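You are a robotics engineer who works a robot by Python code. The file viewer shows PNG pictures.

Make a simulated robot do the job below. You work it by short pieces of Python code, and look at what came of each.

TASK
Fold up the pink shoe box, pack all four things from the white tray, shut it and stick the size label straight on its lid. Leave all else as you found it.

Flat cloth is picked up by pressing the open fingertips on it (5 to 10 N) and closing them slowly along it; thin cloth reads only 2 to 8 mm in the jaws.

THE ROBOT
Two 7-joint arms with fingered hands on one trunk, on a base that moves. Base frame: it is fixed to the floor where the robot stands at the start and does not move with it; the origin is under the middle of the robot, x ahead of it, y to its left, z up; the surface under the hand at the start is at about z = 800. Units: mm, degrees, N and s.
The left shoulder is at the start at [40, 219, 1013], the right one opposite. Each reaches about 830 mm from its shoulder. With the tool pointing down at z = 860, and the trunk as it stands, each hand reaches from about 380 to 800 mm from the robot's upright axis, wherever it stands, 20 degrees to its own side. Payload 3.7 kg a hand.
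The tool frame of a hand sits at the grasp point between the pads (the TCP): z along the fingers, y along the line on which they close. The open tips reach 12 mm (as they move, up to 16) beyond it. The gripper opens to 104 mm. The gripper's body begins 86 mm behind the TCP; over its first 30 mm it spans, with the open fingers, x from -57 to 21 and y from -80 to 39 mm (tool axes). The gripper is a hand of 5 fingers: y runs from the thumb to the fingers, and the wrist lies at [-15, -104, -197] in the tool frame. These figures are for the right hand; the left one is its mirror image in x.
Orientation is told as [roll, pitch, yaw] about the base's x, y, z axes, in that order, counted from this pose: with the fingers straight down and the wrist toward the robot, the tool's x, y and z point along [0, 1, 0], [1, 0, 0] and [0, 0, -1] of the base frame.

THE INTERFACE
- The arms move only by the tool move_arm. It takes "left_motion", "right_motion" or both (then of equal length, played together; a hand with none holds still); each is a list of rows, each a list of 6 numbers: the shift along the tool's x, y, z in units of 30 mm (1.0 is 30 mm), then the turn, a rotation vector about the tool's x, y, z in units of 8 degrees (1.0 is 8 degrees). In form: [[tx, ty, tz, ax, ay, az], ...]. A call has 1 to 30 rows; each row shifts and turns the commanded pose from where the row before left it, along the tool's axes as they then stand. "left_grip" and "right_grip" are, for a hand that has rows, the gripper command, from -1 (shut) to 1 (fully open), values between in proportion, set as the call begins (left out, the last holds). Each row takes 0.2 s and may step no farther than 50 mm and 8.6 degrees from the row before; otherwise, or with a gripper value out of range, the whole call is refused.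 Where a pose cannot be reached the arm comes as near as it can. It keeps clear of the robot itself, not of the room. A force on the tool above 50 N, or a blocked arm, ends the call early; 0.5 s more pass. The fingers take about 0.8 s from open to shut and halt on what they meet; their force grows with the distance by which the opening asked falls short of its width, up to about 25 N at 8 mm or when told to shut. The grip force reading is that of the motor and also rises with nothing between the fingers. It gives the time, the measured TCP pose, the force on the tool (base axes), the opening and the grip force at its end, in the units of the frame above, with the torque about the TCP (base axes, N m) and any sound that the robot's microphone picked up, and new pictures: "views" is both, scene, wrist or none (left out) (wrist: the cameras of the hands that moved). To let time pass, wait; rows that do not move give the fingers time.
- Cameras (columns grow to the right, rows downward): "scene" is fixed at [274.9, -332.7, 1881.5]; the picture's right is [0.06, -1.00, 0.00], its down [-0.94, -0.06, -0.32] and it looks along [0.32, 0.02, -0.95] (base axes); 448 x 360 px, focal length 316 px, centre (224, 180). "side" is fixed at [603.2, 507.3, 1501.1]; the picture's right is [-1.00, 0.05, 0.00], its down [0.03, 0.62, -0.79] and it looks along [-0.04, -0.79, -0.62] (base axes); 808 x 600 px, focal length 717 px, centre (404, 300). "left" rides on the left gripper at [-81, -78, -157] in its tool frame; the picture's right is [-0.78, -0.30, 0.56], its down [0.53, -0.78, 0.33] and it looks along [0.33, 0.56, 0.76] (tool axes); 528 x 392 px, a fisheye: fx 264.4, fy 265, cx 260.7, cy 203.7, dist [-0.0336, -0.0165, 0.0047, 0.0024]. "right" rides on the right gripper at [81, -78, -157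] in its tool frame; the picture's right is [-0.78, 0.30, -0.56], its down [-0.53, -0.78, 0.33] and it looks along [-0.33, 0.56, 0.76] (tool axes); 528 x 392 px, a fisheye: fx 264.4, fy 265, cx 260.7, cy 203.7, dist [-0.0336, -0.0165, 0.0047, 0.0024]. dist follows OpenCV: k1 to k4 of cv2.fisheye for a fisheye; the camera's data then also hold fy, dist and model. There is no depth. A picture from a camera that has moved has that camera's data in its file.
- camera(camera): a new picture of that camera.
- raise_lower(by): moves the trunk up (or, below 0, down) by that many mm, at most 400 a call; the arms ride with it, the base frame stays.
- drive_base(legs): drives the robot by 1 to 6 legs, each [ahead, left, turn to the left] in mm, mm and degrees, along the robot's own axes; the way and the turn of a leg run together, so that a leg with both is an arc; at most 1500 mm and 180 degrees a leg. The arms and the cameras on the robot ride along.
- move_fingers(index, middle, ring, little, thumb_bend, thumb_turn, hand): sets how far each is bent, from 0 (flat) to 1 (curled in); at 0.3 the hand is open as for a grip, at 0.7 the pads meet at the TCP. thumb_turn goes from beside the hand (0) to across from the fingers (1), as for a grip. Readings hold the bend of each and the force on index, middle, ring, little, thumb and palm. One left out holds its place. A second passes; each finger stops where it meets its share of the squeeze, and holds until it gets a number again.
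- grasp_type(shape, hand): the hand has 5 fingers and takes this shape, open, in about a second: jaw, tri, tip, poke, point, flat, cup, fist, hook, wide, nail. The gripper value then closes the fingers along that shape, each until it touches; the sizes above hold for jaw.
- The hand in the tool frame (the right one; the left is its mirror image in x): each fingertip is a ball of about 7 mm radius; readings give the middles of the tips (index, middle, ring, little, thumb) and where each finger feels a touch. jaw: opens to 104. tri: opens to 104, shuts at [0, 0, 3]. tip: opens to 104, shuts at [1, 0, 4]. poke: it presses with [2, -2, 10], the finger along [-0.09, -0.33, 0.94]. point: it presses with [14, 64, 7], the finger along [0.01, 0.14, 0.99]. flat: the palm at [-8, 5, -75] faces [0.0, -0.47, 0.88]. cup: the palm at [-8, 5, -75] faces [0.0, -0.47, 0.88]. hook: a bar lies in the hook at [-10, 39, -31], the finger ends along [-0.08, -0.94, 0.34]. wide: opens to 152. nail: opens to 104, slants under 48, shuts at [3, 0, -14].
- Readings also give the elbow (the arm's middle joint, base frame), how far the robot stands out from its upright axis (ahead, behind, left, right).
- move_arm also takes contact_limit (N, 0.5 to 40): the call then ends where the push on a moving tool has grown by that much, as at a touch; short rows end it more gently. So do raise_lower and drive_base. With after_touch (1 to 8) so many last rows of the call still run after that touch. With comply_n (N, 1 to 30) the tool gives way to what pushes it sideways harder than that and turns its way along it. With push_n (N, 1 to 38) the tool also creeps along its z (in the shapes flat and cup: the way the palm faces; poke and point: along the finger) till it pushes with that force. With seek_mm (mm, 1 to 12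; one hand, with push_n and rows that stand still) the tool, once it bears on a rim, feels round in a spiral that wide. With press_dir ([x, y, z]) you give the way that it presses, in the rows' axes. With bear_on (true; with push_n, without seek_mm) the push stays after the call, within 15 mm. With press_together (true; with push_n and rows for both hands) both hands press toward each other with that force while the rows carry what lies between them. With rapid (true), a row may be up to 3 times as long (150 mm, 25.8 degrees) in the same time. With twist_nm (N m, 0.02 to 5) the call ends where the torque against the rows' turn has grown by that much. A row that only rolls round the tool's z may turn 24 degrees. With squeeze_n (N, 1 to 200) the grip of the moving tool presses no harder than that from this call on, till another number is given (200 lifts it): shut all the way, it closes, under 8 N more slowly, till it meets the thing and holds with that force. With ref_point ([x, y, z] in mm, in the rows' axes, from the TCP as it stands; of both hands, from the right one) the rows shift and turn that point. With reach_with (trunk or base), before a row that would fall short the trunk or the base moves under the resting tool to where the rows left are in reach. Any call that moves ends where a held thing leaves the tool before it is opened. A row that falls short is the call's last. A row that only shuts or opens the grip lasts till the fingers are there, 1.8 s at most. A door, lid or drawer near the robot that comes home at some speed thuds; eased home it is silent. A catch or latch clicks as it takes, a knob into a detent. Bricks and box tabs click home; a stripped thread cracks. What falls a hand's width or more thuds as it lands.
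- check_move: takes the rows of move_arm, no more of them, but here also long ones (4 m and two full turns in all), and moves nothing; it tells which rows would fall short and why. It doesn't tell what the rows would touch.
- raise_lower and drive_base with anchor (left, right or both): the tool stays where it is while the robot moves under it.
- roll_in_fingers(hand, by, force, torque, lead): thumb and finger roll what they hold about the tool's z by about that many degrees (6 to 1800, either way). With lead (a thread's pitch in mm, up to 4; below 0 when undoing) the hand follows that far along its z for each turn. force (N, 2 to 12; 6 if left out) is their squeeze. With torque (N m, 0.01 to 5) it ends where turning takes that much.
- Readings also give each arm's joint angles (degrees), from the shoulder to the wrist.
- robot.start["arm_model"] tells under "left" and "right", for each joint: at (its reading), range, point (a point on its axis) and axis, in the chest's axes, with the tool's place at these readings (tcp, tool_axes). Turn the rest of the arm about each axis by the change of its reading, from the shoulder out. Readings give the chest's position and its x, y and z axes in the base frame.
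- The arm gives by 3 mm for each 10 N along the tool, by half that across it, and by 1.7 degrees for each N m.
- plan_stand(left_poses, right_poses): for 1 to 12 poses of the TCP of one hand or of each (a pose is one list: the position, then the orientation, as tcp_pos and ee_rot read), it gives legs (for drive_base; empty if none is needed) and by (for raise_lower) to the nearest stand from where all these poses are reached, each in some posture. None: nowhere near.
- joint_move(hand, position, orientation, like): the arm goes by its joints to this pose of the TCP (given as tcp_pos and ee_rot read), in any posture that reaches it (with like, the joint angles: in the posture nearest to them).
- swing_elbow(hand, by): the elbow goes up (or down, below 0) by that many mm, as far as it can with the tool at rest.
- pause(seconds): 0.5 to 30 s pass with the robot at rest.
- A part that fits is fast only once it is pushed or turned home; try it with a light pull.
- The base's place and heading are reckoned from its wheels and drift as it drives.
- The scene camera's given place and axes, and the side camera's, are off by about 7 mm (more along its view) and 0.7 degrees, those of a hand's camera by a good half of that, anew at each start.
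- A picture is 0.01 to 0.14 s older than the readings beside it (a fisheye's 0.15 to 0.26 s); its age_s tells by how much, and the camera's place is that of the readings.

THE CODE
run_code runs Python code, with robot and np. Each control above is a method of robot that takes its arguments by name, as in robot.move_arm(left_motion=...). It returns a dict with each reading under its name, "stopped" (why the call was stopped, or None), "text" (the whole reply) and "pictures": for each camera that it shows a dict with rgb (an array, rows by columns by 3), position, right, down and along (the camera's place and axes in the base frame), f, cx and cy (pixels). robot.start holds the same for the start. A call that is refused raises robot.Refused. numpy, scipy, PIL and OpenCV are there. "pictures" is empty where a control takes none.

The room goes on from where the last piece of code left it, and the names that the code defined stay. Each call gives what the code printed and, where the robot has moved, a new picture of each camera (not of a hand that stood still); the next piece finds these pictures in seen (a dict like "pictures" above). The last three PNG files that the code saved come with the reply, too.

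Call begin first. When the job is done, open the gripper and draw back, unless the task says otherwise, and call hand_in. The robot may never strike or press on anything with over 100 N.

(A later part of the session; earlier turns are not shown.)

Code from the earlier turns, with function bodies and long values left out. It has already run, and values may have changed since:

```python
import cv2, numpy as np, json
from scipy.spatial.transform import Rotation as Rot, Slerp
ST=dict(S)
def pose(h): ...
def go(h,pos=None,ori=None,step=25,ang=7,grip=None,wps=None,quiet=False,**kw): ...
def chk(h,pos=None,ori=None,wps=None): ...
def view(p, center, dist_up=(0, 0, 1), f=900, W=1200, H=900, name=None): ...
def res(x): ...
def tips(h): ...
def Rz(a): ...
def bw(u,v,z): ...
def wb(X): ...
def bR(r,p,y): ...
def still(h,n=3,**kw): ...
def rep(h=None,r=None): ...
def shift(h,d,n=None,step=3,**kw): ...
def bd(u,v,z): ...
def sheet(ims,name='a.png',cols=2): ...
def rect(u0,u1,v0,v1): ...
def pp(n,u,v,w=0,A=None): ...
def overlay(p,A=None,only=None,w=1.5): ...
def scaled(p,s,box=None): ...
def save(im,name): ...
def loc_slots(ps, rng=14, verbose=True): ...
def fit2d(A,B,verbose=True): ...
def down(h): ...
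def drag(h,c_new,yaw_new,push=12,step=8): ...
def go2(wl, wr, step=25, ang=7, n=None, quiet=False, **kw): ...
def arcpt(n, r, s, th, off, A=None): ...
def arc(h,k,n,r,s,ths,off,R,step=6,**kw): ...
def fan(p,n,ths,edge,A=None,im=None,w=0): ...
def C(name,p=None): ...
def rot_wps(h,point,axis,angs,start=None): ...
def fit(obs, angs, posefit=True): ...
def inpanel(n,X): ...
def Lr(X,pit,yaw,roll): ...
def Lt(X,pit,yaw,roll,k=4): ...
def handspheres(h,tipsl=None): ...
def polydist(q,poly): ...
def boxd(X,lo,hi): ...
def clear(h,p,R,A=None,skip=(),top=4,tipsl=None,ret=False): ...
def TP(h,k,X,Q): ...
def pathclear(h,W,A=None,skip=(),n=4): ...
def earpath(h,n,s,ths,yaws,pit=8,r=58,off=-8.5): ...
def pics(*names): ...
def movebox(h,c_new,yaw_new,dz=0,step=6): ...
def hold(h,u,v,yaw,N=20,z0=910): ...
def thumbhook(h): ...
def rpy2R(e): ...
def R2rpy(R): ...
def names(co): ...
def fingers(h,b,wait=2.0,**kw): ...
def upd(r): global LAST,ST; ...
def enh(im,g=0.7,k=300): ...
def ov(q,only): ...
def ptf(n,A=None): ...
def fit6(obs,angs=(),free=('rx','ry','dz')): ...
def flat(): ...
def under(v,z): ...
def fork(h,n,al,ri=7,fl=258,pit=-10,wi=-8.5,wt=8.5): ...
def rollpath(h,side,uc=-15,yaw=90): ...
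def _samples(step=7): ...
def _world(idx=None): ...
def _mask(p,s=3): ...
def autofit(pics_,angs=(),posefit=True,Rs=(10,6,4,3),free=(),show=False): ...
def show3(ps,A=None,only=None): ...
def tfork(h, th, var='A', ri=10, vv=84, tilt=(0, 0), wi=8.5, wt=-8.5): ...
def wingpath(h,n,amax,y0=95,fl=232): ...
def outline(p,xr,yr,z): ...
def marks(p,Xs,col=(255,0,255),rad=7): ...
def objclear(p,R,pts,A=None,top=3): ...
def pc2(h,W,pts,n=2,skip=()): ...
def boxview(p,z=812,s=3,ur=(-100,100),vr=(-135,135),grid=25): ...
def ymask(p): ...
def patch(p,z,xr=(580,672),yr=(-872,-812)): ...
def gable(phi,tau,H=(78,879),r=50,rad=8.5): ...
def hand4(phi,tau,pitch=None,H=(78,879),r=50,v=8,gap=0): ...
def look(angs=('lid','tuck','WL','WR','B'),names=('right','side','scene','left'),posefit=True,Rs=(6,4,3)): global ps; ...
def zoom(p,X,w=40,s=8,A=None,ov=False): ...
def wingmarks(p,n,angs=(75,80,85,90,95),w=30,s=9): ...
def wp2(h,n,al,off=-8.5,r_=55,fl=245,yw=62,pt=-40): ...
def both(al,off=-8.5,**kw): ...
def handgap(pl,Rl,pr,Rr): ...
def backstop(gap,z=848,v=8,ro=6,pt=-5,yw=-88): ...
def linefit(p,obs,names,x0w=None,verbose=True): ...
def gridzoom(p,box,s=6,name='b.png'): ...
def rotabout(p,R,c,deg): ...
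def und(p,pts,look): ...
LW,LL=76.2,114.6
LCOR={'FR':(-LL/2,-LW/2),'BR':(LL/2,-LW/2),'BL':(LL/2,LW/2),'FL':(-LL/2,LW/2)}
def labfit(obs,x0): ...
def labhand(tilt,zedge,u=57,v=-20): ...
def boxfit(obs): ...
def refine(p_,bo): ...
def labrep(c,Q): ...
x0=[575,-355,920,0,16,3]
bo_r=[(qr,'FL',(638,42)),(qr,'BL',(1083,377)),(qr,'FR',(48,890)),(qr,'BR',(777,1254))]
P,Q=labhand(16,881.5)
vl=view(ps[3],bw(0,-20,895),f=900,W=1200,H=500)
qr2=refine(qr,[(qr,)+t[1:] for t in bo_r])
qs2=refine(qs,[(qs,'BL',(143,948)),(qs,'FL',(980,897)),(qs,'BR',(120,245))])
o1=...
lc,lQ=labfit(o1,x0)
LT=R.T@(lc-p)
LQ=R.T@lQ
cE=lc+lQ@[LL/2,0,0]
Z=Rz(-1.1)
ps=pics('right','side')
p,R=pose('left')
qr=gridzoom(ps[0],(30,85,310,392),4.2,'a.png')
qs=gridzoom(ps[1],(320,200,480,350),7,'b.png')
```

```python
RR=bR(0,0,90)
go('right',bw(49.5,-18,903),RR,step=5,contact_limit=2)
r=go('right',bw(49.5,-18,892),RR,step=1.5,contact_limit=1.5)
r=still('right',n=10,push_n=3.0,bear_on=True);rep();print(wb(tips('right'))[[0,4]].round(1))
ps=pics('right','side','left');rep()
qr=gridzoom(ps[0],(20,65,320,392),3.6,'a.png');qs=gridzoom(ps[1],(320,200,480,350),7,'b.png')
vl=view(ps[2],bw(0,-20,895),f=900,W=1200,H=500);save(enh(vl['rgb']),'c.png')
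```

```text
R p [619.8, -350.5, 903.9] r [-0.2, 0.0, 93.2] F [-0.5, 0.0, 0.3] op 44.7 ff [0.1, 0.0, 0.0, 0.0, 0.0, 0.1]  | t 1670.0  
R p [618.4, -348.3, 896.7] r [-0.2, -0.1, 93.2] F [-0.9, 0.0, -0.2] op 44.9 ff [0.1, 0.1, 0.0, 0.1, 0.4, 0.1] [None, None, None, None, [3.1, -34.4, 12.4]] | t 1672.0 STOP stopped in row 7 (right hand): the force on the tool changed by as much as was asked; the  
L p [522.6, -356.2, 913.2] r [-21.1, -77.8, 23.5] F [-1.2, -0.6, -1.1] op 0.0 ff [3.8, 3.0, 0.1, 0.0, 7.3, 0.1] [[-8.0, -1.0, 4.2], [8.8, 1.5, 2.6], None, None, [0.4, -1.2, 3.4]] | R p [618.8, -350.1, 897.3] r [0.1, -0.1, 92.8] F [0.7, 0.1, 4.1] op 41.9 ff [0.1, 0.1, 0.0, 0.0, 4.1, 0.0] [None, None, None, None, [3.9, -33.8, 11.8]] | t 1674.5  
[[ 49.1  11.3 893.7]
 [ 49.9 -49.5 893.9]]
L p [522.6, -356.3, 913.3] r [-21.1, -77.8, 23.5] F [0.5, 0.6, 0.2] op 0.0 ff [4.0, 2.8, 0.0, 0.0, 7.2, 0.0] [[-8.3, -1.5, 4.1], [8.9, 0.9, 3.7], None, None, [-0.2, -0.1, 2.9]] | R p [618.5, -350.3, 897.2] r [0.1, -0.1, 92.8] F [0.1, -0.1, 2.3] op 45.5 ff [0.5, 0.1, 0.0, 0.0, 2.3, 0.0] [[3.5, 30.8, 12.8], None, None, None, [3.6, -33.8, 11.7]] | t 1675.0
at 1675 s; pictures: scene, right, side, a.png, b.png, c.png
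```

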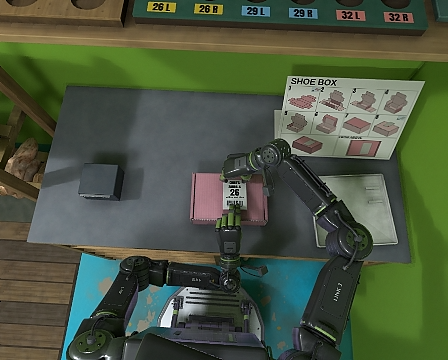

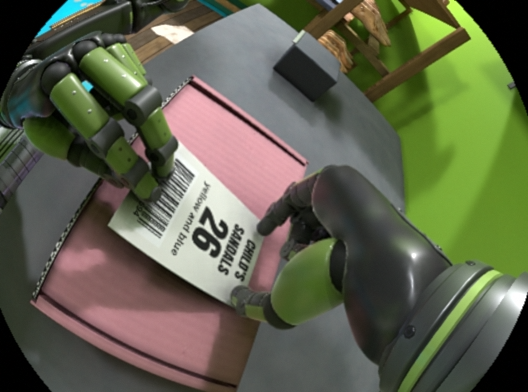

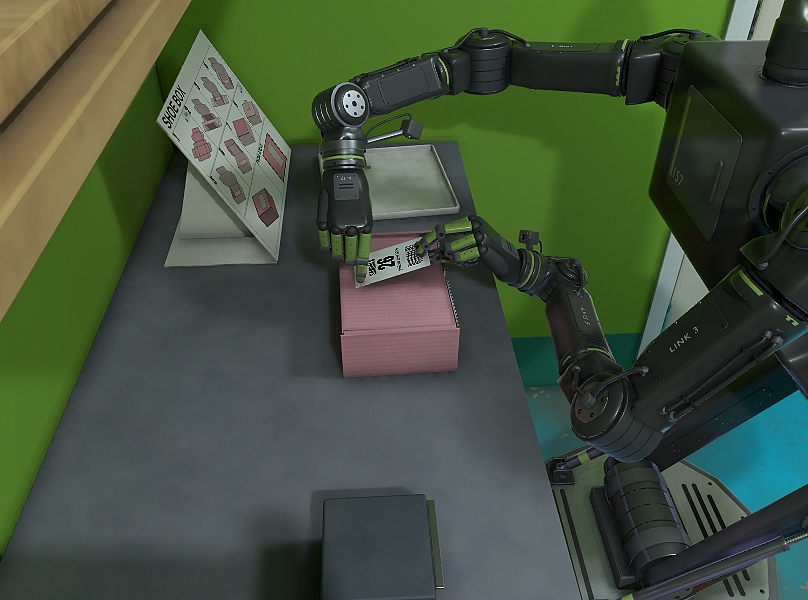

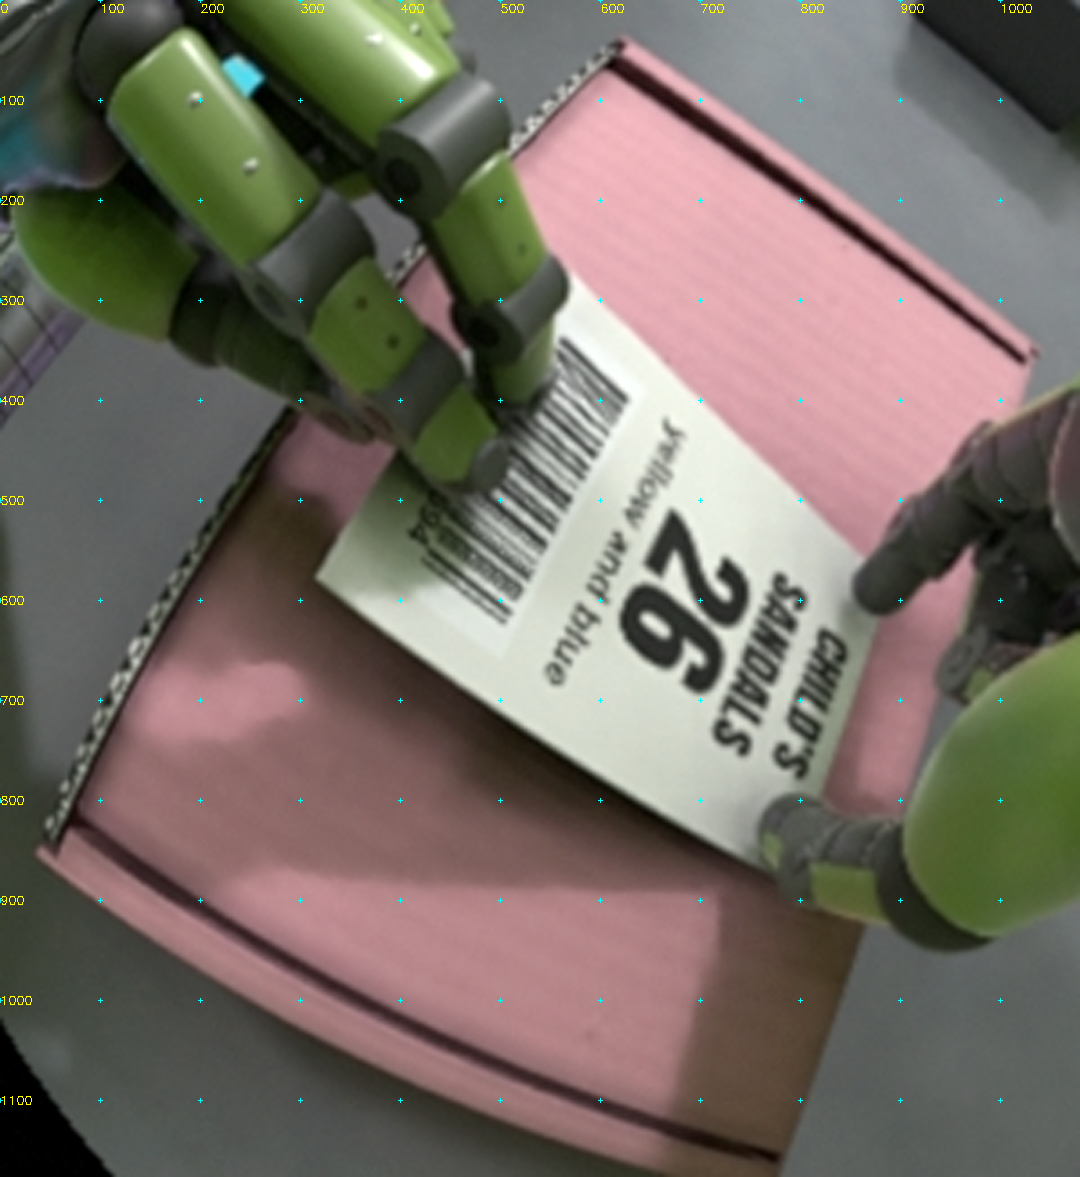

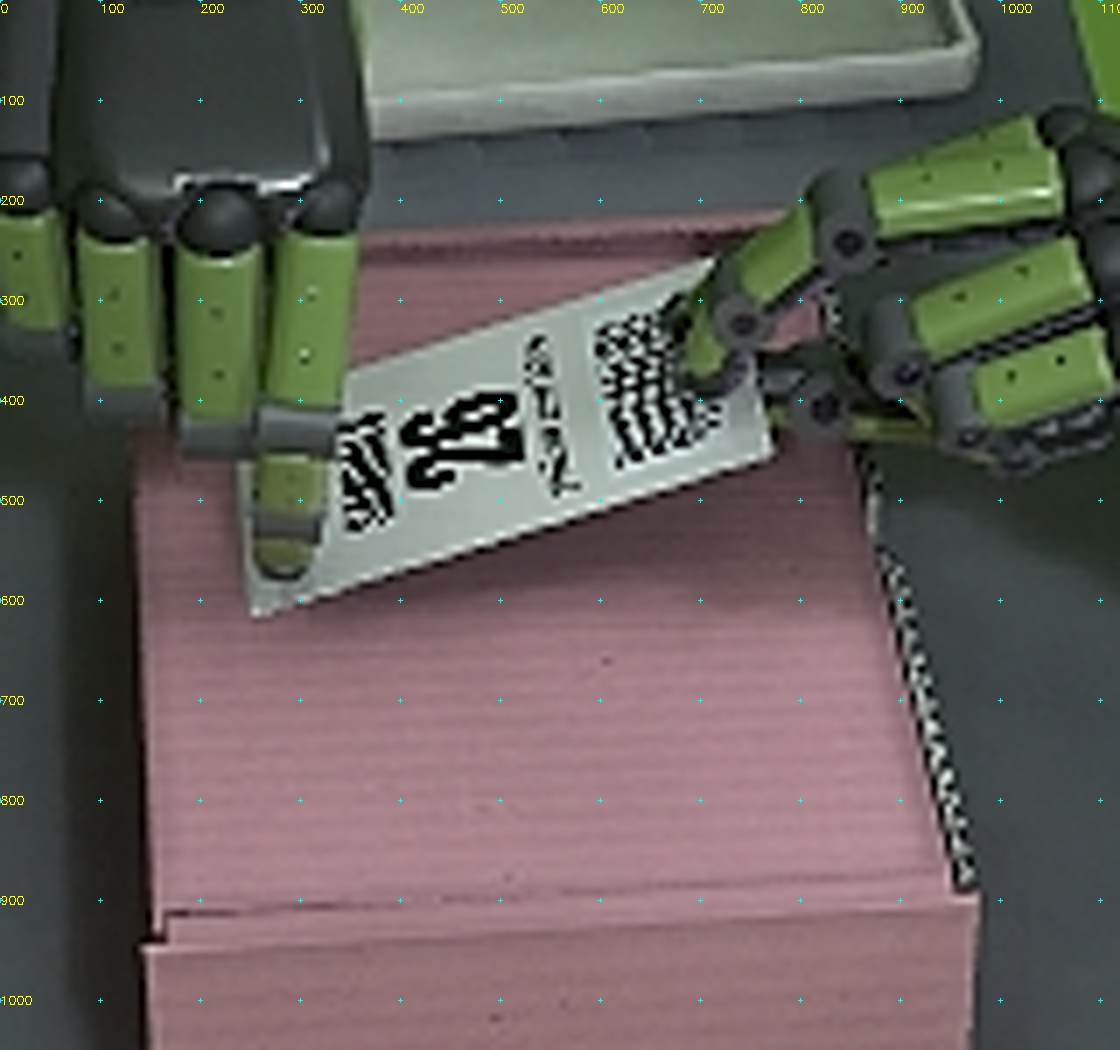

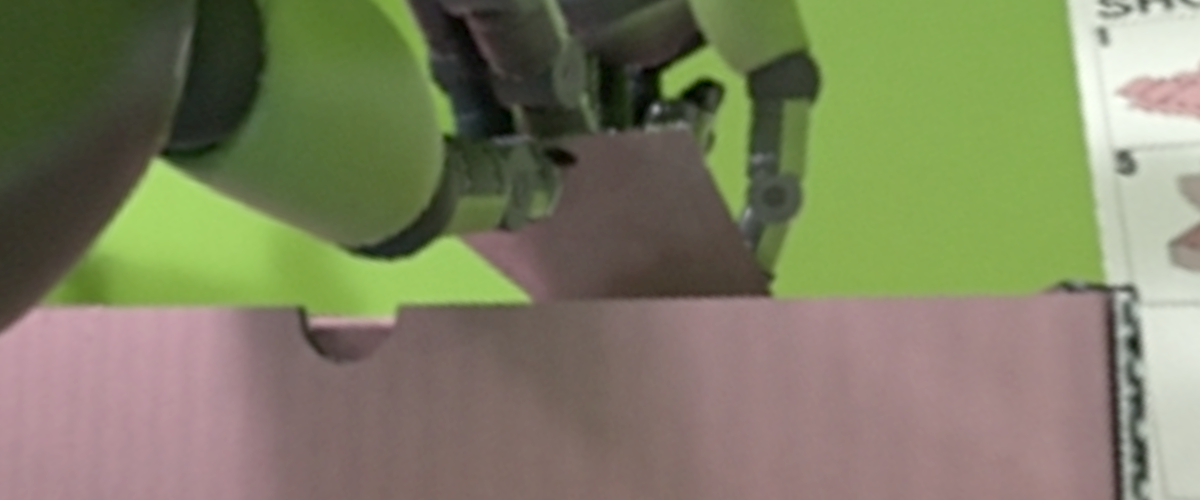

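```python
rows=[[0,0,0,0.05,0,0],[0,0,0,0.05,0,0]]+[[0]*6]*5
Rt=pose('right')[1]@Rot.from_rotvec([np.radians(0.8),0,0]).as_matrix();print('index dz',((Rt-pose('right')[1])@[0,30,4])[2])
if ((Rt-pose('right')[1])@[0,30,4])[2]>0: rows=[[0,0,0,-r_[3],0,0] for r_ in rows]
upd(robot.move_arm(right_motion=rows,push_n=4.0,bear_on=True));rep('right')
upd(robot.move_arm(left_motion=[[0]*6]*3,left_grip=-0.84));rep()
r=shift('left',bd(-26,0,1.5),n=9);rep()
if r['stopped']: r=shift('left',bd(-12,0,1.0),n=5);rep()
ps=pics('right','side','left');rep()
qr=gridzoom(ps[0],(20,65,320,392),3.6,'a.png');qs=gridzoom(ps[1],(320,200,480,350),7,'b.png')
```

```text
index dz -0.4185768096495091
R p [618.6, -350.4, 897.7] r [0.2, 0.7, 92.8] F [-0.2, -0.9, 3.9] op 44.3 ff [3.8, 0.0, 0.0, 0.0, 0.0, 0.1] [[3.1, 31.4, 12.0], None, None, None, None] | t 1676.8  
L p [522.7, -356.4, 913.2] r [-21.0, -77.9, 23.5] F [0.7, -0.7, -0.1] op 8.2 ff [0.1, 0.0, 0.0, 0.0, 0.3, 0.0] [None, None, None, None, [-0.1, -4.7, 3.6]] | R p [618.5, -350.7, 897.2] r [0.2, 0.7, 92.8] F [-0.2, -0.2, 4.0] op 44.8 ff [3.1, 0.0, 0.0, 0.1, 0.0, 0.0] [[2.6, 31.6, 12.2], None, None, None, None] | t 1678.5  
L p [497.6, -357.8, 915.1] r [-21.0, -77.9, 23.5] F [-0.1, 0.7, -0.3] op 9.0 ff [0.1, 0.0, 0.0, 0.0, 0.0, 0.1]  | R p [618.8, -349.1, 893.1] r [0.2, 0.7, 92.8] F [0.0, -0.2, 4.0] op 44.7 ff [4.3, 0.0, 0.0, 0.0, 0.0, 0.1] [[2.9, 31.3, 11.9], None, None, None, None] | t 1680.8  
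L p [497.8, -358.0, 914.9] r [-21.0, -77.9, 23.5] F [0.3, 0.6, 1.2] op 9.1 ff [0.0, 0.0, 0.0, 0.0, 0.1, 0.1]  | R p [619.0, -349.0, 893.6] r [0.1, 0.6, 92.8] F [-0.4, -0.3, 4.5] op 43.3 ff [4.1, 0.0, 0.0, 0.1, 0.0, 0.1] [[2.7, 30.9, 12.3], None, None, None, None] | t 1681.3
at 1681 s; pictures: scene, right, left, side, a.png, b.png
```

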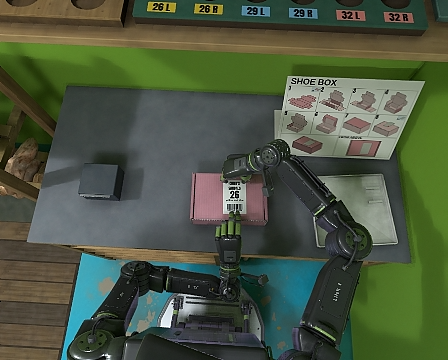

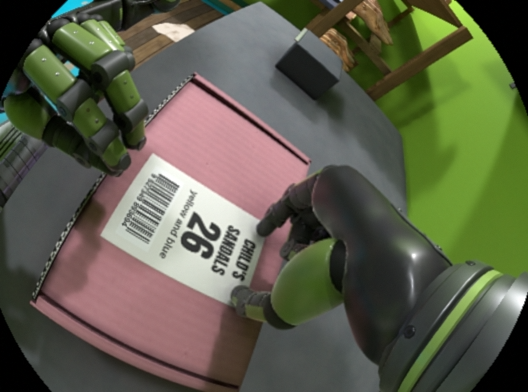

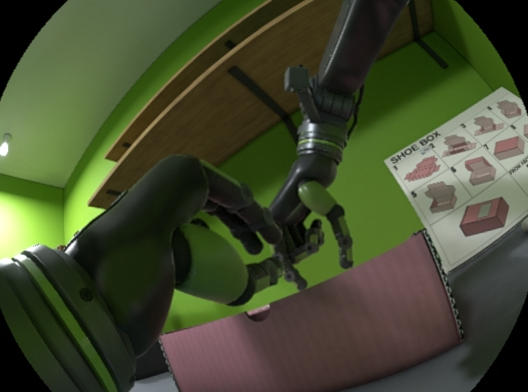

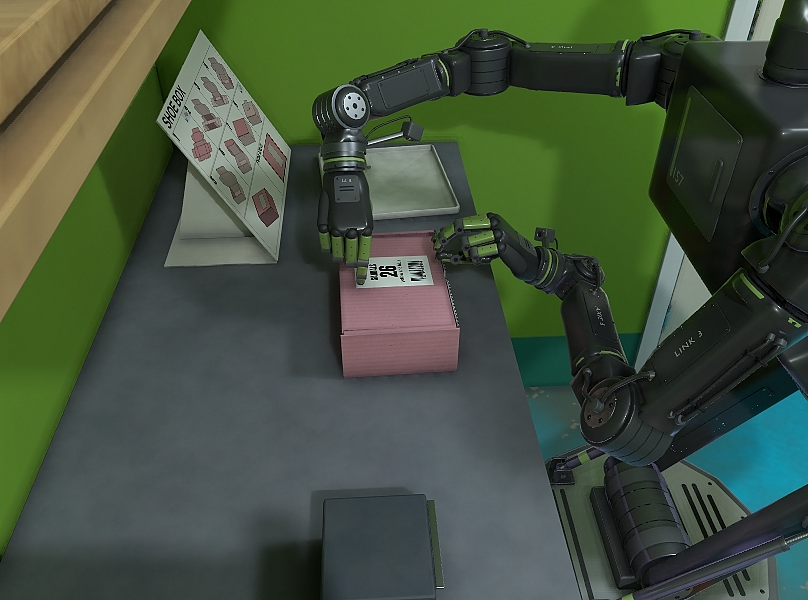

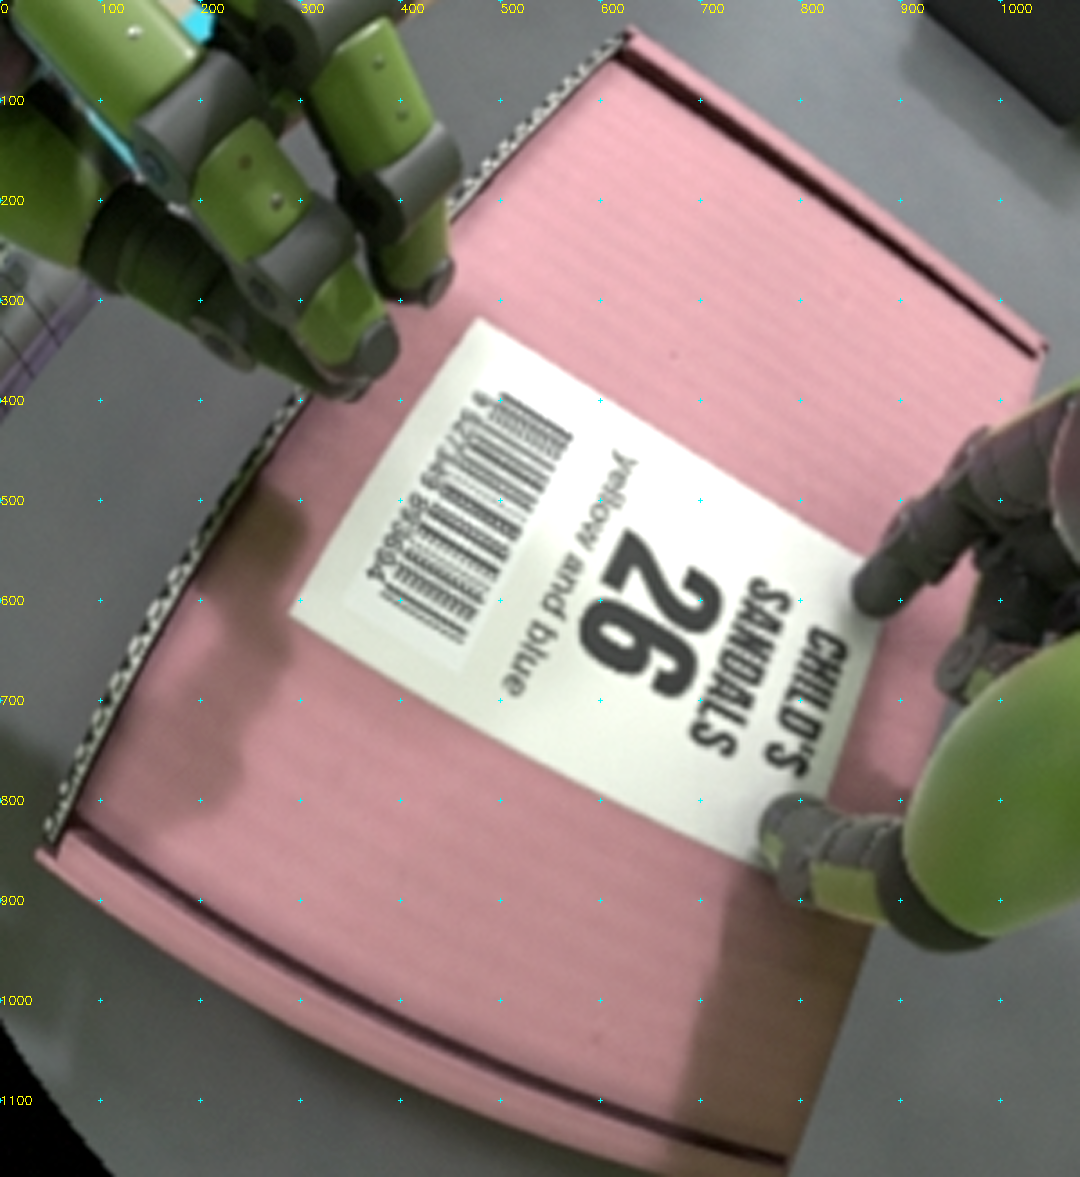

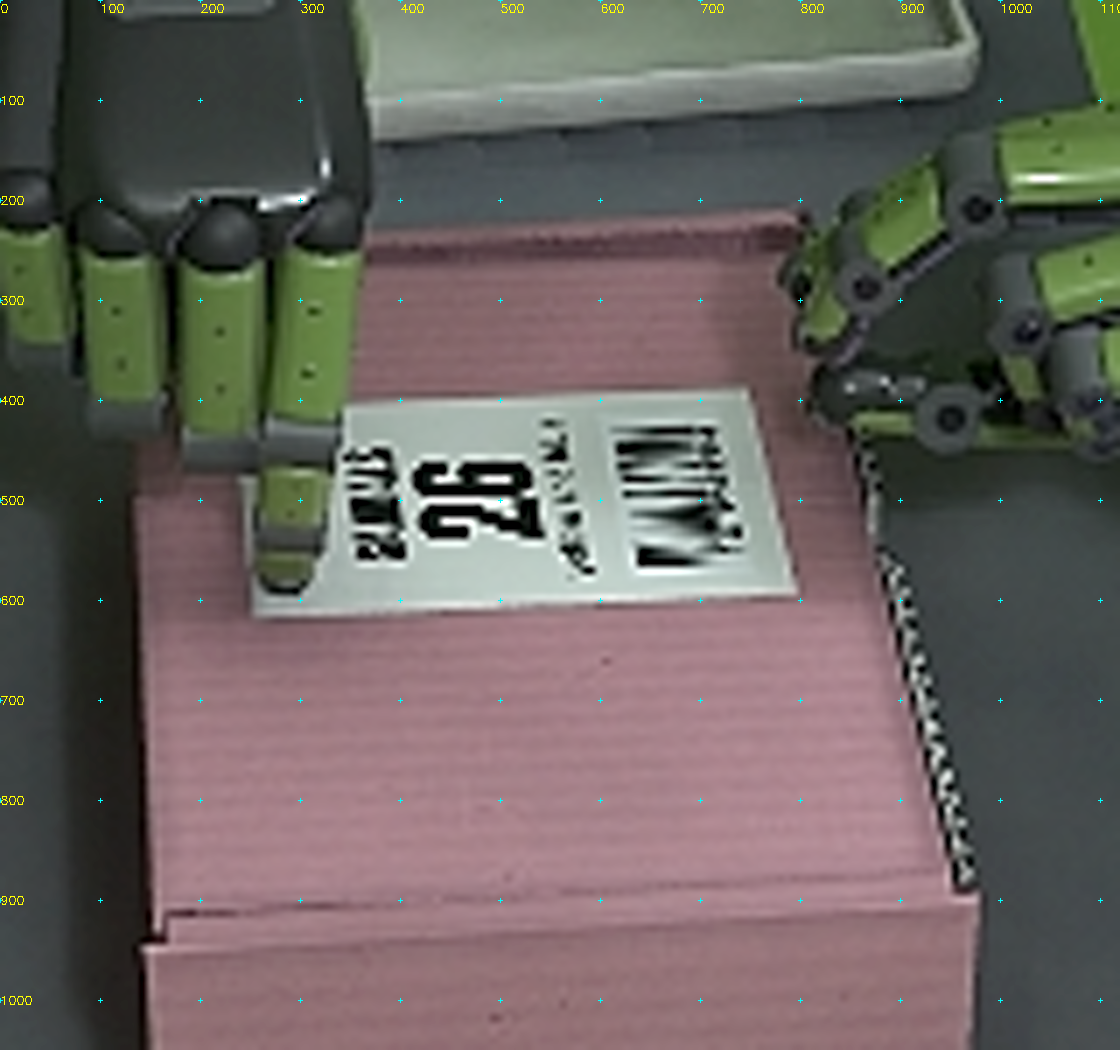

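```python
rep('left'); rep('right')
r=pics('scene','side','left','right')
```

```text
L p [497.8, -358.0, 914.9] r [-21.0, -77.9, 23.5] F [0.3, 0.6, 1.2] op 9.1 ff [0.0, 0.0, 0.0, 0.0, 0.1, 0.1]  | t 1681.3  
R p [619.0, -349.0, 893.6] r [0.1, 0.6, 92.8] F [-0.4, -0.3, 4.5] op 43.3 ff [4.1, 0.0, 0.0, 0.1, 0.0, 0.1] [[2.7, 30.9, 12.3], None, None, None, None] | t 1681.3
at 1682 s; pictures: scene, side
```

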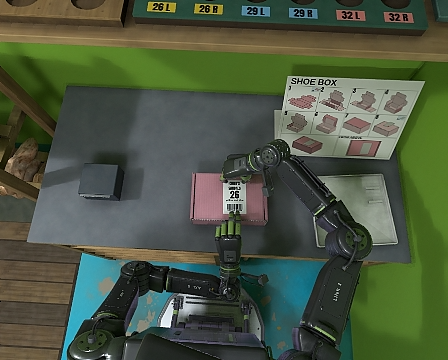

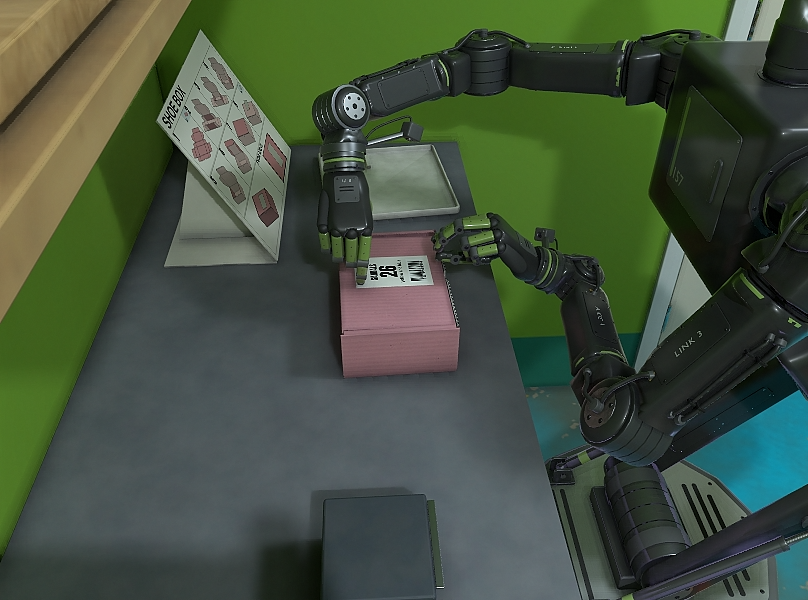

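```python
p,R=pose('left')
print(ST['left_elbow'] if 'left_elbow' in ST else [k for k in ST])
w=[(p+[-5,0,25],R),(p+[-10,0,70],R),(np.array([490,-200,995.]),R),(np.array([490,-60,1000.]),rpy2R([-10,-72,10]))]
r=chk('left',wps=w); print(r['text'][:400])
```

```text
[291.4, -64.1, 854.5]
left hand would fall short: row 5 (row 5: joint 4 at its end (1 is at the shoulder); short by 24.0 mm and 1.0 degrees; the last pose is in reach with the trunk moved by 50.0 mm; with reach_with the robot looks for a place from which the rows are in reach)
left fingertips at the last pose, as now bent (base frame): [[496.0, -67.0, 1009.0], [495.0, -50.0, 1008.0], [433.0, -34.0, 1008.0], [427.0, -23.0, 1008.0], [488.0, -60.0, 987.0]]
left hand would fall short: row 5 (row 5: joint 4 at its end (1 is at the shoulder); short by 24.0 mm and 1.0 degrees; the last pose is in reach with the trunk moved by 50.0 mm; with reach_with the robot looks for a place from which the rows are in reach)
left fingertips at the last pose, as now bent (base frame): [[496.0, -67.0, 1009.0], [495.0, -50.0, 1008.0], [433.0, -34.0, 1008.0], [427.0, -23
at 1682 s; pictures: scene, side
```

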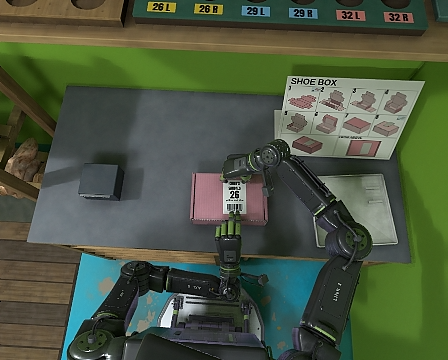

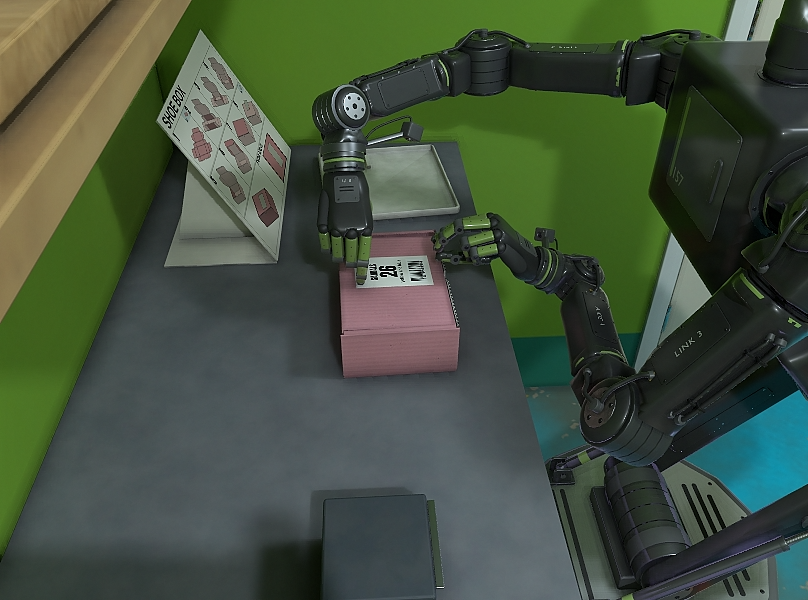

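```python
p,R=pose('left')
cands={
'a':[(p+[-3,0,25],R),(p+[-3,0,60],R),(np.array([500,-300,1000.]),rpy2R([-15,-55,10])),(np.array([500,-200,1010.]),rpy2R([-5,-30,-15])),(np.array([480,-105,1010.]),rpy2R([0,0,-41]))],
'b':[(p+[-3,0,25],R),(p+[-3,0,60],R),(np.array([505,-320,990.]),rpy2R([-10,-55,-5])),(np.array([505,-240,1000.]),rpy2R([0,-30,-30])),(np.array([480,-105,1010.]),rpy2R([0,0,-41]))],
}
for k,w in cands.items():
    r=chk('left',wps=w); print(k,'every row' in r['text'])
```

```text
left hand would fall short: row 4, 5, 6, 7 (row 4: joint 4 at its end (1 is at the shoulder); short by 12.0 mm and 3.0 degrees; another posture of the arm reaches the last pose; with reach_with the robot looks for a place from which the rows are in reach)
left fingertips at the last pose, as now bent (base frame): [[482.0, -118.0, 1005.0], [494.0, -105.0, 1006.0], [490.0, -81.0, 1065.0], [498.0, -71.0, 1071.0], [470.0, -97.0, 1006.0]]
a False
every row is in reach
left fingertips at the last pose, as now bent (base frame): [[482.0, -118.0, 1005.0], [494.0, -105.0, 1006.0], [490.0, -81.0, 1065.0], [497.0, -71.0, 1071.0], [470.0, -97.0, 1006.0]]
b True
at 1682 s; pictures: scene, side
```

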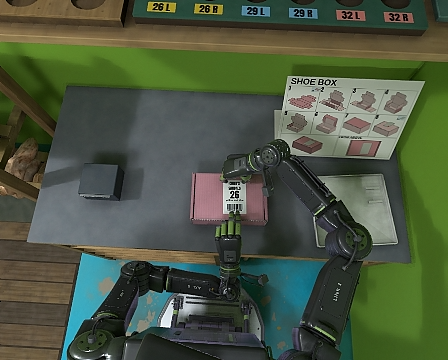

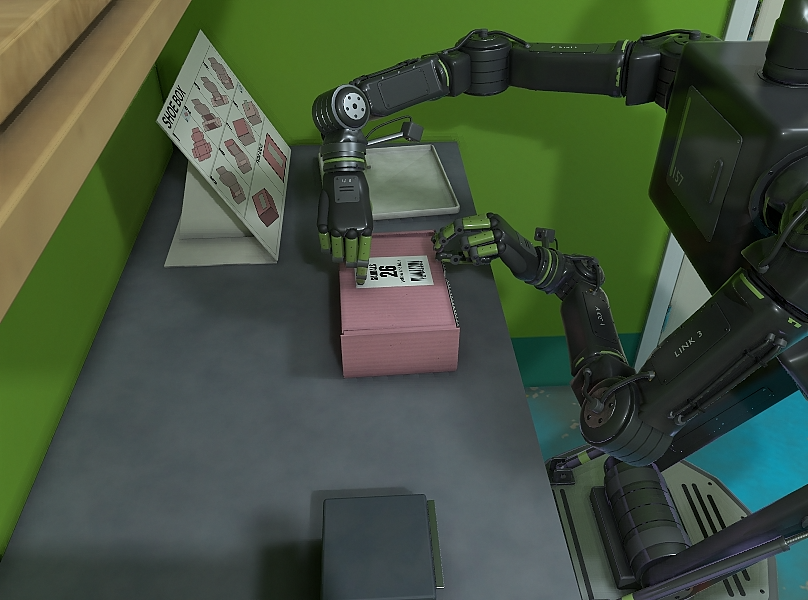

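```python
pr,Rr=pose('right')
for q,Q in cands['b']: print(handgap(q,Q,pr,Rr))
w=cands['b']
r=go('left',wps=w[:2],step=12); print(ST['left_elbow'])
if not r['stopped']:
    r=go('left',wps=w[2:],step=20,ang=5); print(ST['left_elbow'])
rep('right')
```

```text
(89, 'f0', 'cam')
(69, 'f0', 'cam')
(76, 'f1', 'palm')
(104, 'f0', 'palm')
(204, 'f0', 'f0')
L p [493.5, -355.8, 973.9] r [-21.0, -77.9, 23.5] F [0.3, 0.5, 0.1] op 9.1 ff [0.0, 0.0, 0.0, 0.0, 0.0, 0.0]  | t 1683.5  
[305.5, -68.8, 860.9]
L p [479.7, -106.3, 1009.5] r [-0.2, 0.1, -41.0] F [0.0, 0.7, 0.0] op 9.1 ff [0.1, 0.1, 0.0, 0.1, 0.0, 0.1]  | t 1688.5  
[275.2, 199.0, 1070.5]
R p [619.4, -348.8, 892.9] r [0.2, 0.7, 92.9] F [-0.8, -1.3, 4.3] op 45.2 ff [4.3, 0.0, 0.1, 0.0, 0.0, 0.0] [[3.2, 30.7, 11.9], None, None, None, None] | t 1688.5
at 1689 s; pictures: scene, left, side
```

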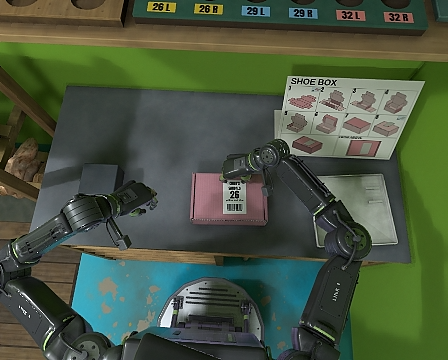

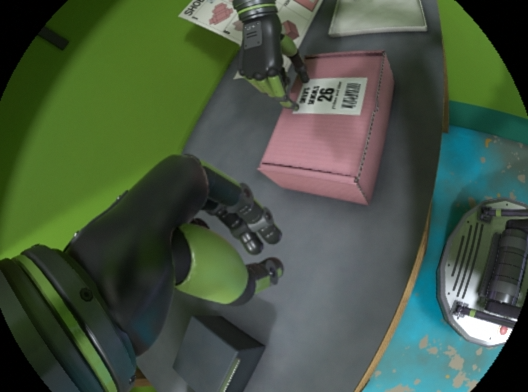

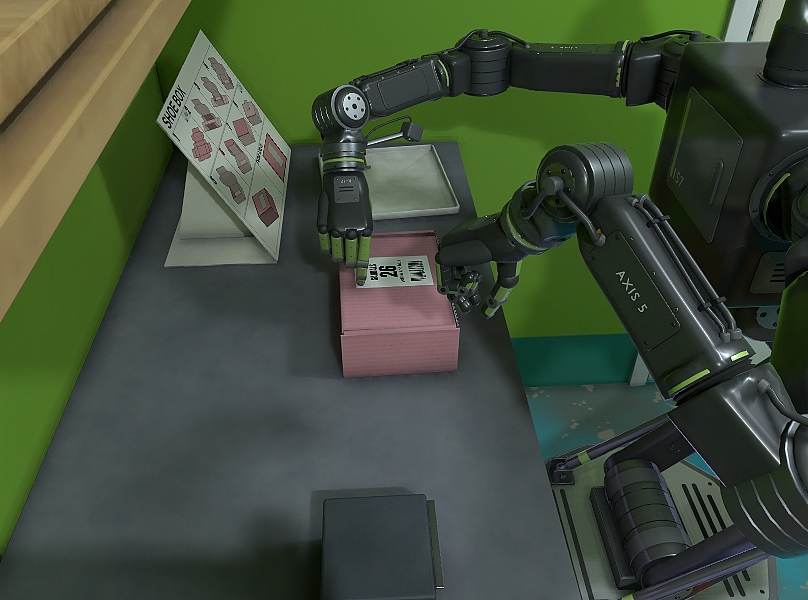

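```python
shift('right',[0,0,12],step=3); rep('right')
go('right',bw(30,-18,985),bR(0,0,90),step=15)
ps=pics('scene','side','right','left')
print(LCOR)
import PIL.Image as I
ims=[boxview(p,z=879,s=3) for p in ps]
I.fromarray(np.vstack([np.hstack(ims[:2]),np.hstack(ims[2:])])).save('bv.png')
```

```text
R p [618.5, -349.8, 903.7] r [0.3, 0.9, 92.8] F [0.6, 0.0, 0.1] op 45.2 ff [0.0, 0.0, 0.0, 0.0, 0.1, 0.0]  | t 1690.2  
R p [599.1, -352.2, 983.6] r [-0.3, -0.2, 92.7] F [-1.9, -0.8, 0.8] op 45.0 ff [0.0, 0.0, 0.0, 0.1, 0.1, 0.0]  | t 1691.8  
{'FR': (-57.3, -38.1), 'BR': (57.3, -38.1), 'BL': (57.3, 38.1), 'FL': (-57.3, 38.1)}
at 1692 s; pictures: scene, right, side, bv.png
```

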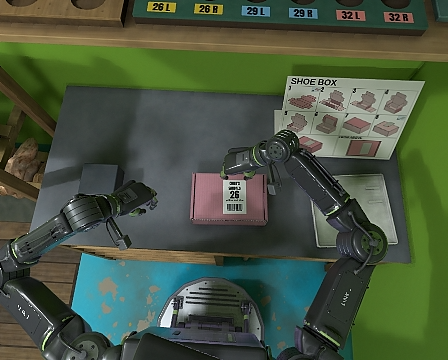

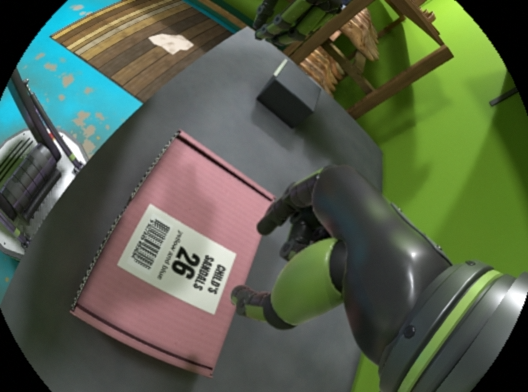

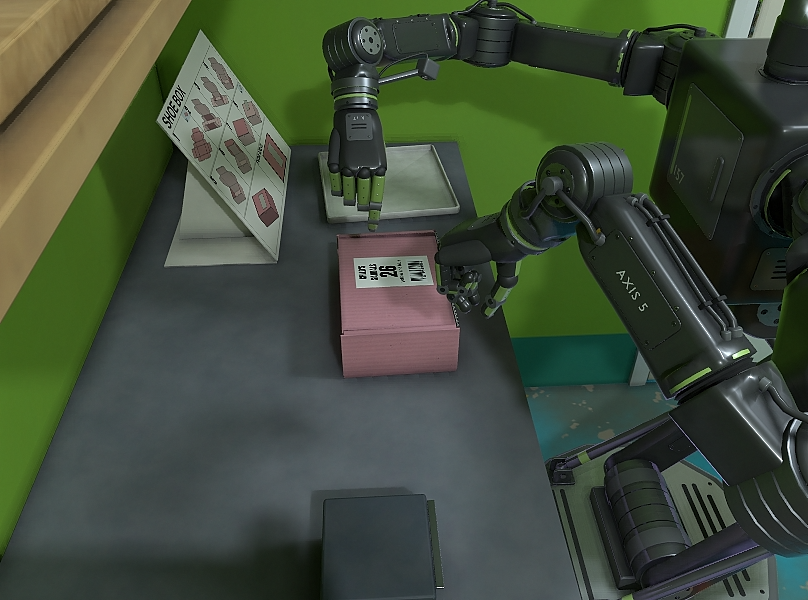

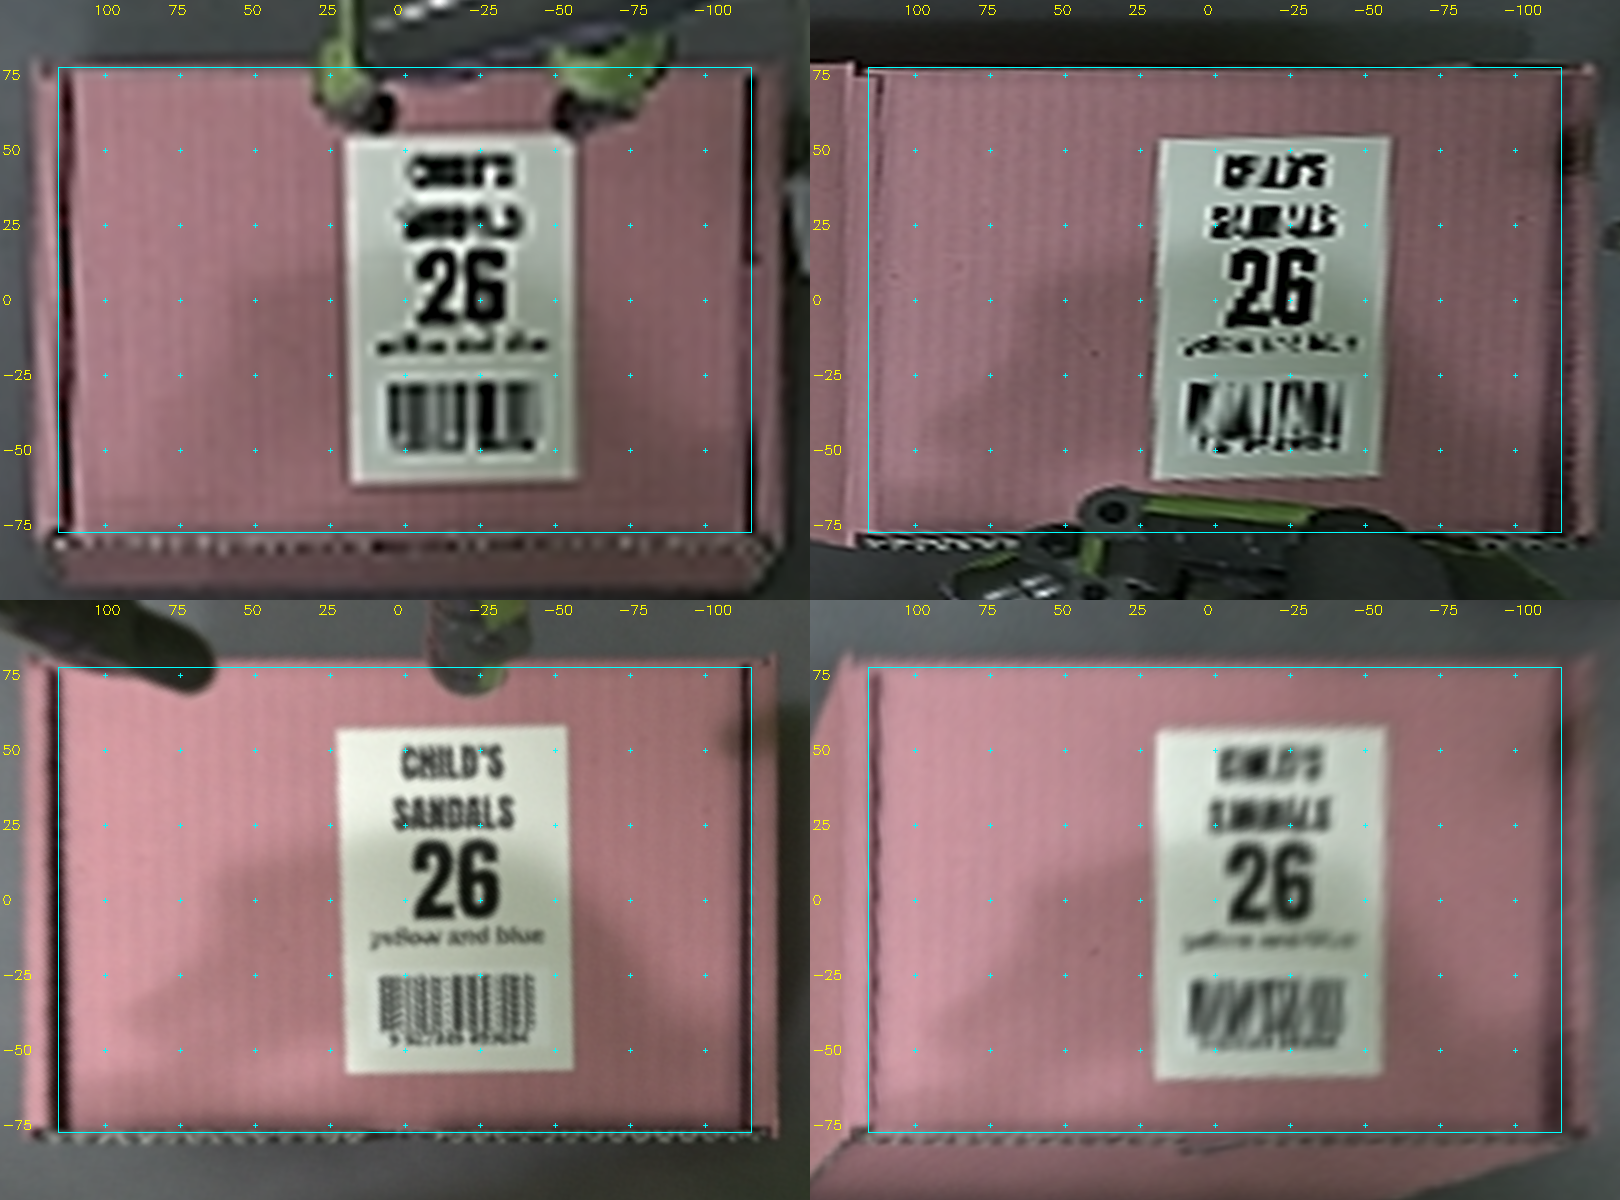

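```python
def press(u,v,F=8,ori=None,n=6,zhi=903):
    ori=bR(0,0.3,90) if ori is None else ori
    r=go('right',bw(u,v,zhi),ori,step=15,quiet=True)
    if r['stopped']: return r
    r=shift('right',[0,0,-16],step=2,contact_limit=2.5)
    r=still('right',n,push_n=F); rep('right'); print('   tips',np.array([wb(t) for t in tips('right')])[[0,4]].round(1).tolist())
    z=pose('right')[0][2]
    shift('right',[0,0,zhi-z],step=4)
    return r
go('right',bw(0,-18.5,915),bR(0,0.3,90),step=15)
press(0,-18.5,8)
p=pics('right')[0]
I.fromarray(boxview(p,z=879,s=3)).save('bv.png')
```

```text
R p [569.2, -352.4, 916.2] r [0.2, 0.5, 93.4] F [-0.2, 0.5, 0.5] op 45.0 ff [0.0, 0.0, 0.0, 0.0, 0.1, 0.1]  | t 1693.7  
R p [570.6, -353.4, 890.4] r [-0.5, 0.0, 92.7] F [-0.3, -0.4, 9.0] op 44.6 ff [4.0, 0.1, 0.0, 0.1, 4.8, 0.0] [[3.2, 31.8, 11.3], None, None, None, [3.3, -32.6, 11.5]] | t 1697.6  
   tips [[2.1, 9.7, 886.6], [1.0, -48.7, 887.6]]
at 1699 s; pictures: scene, right, side, bv.png
```

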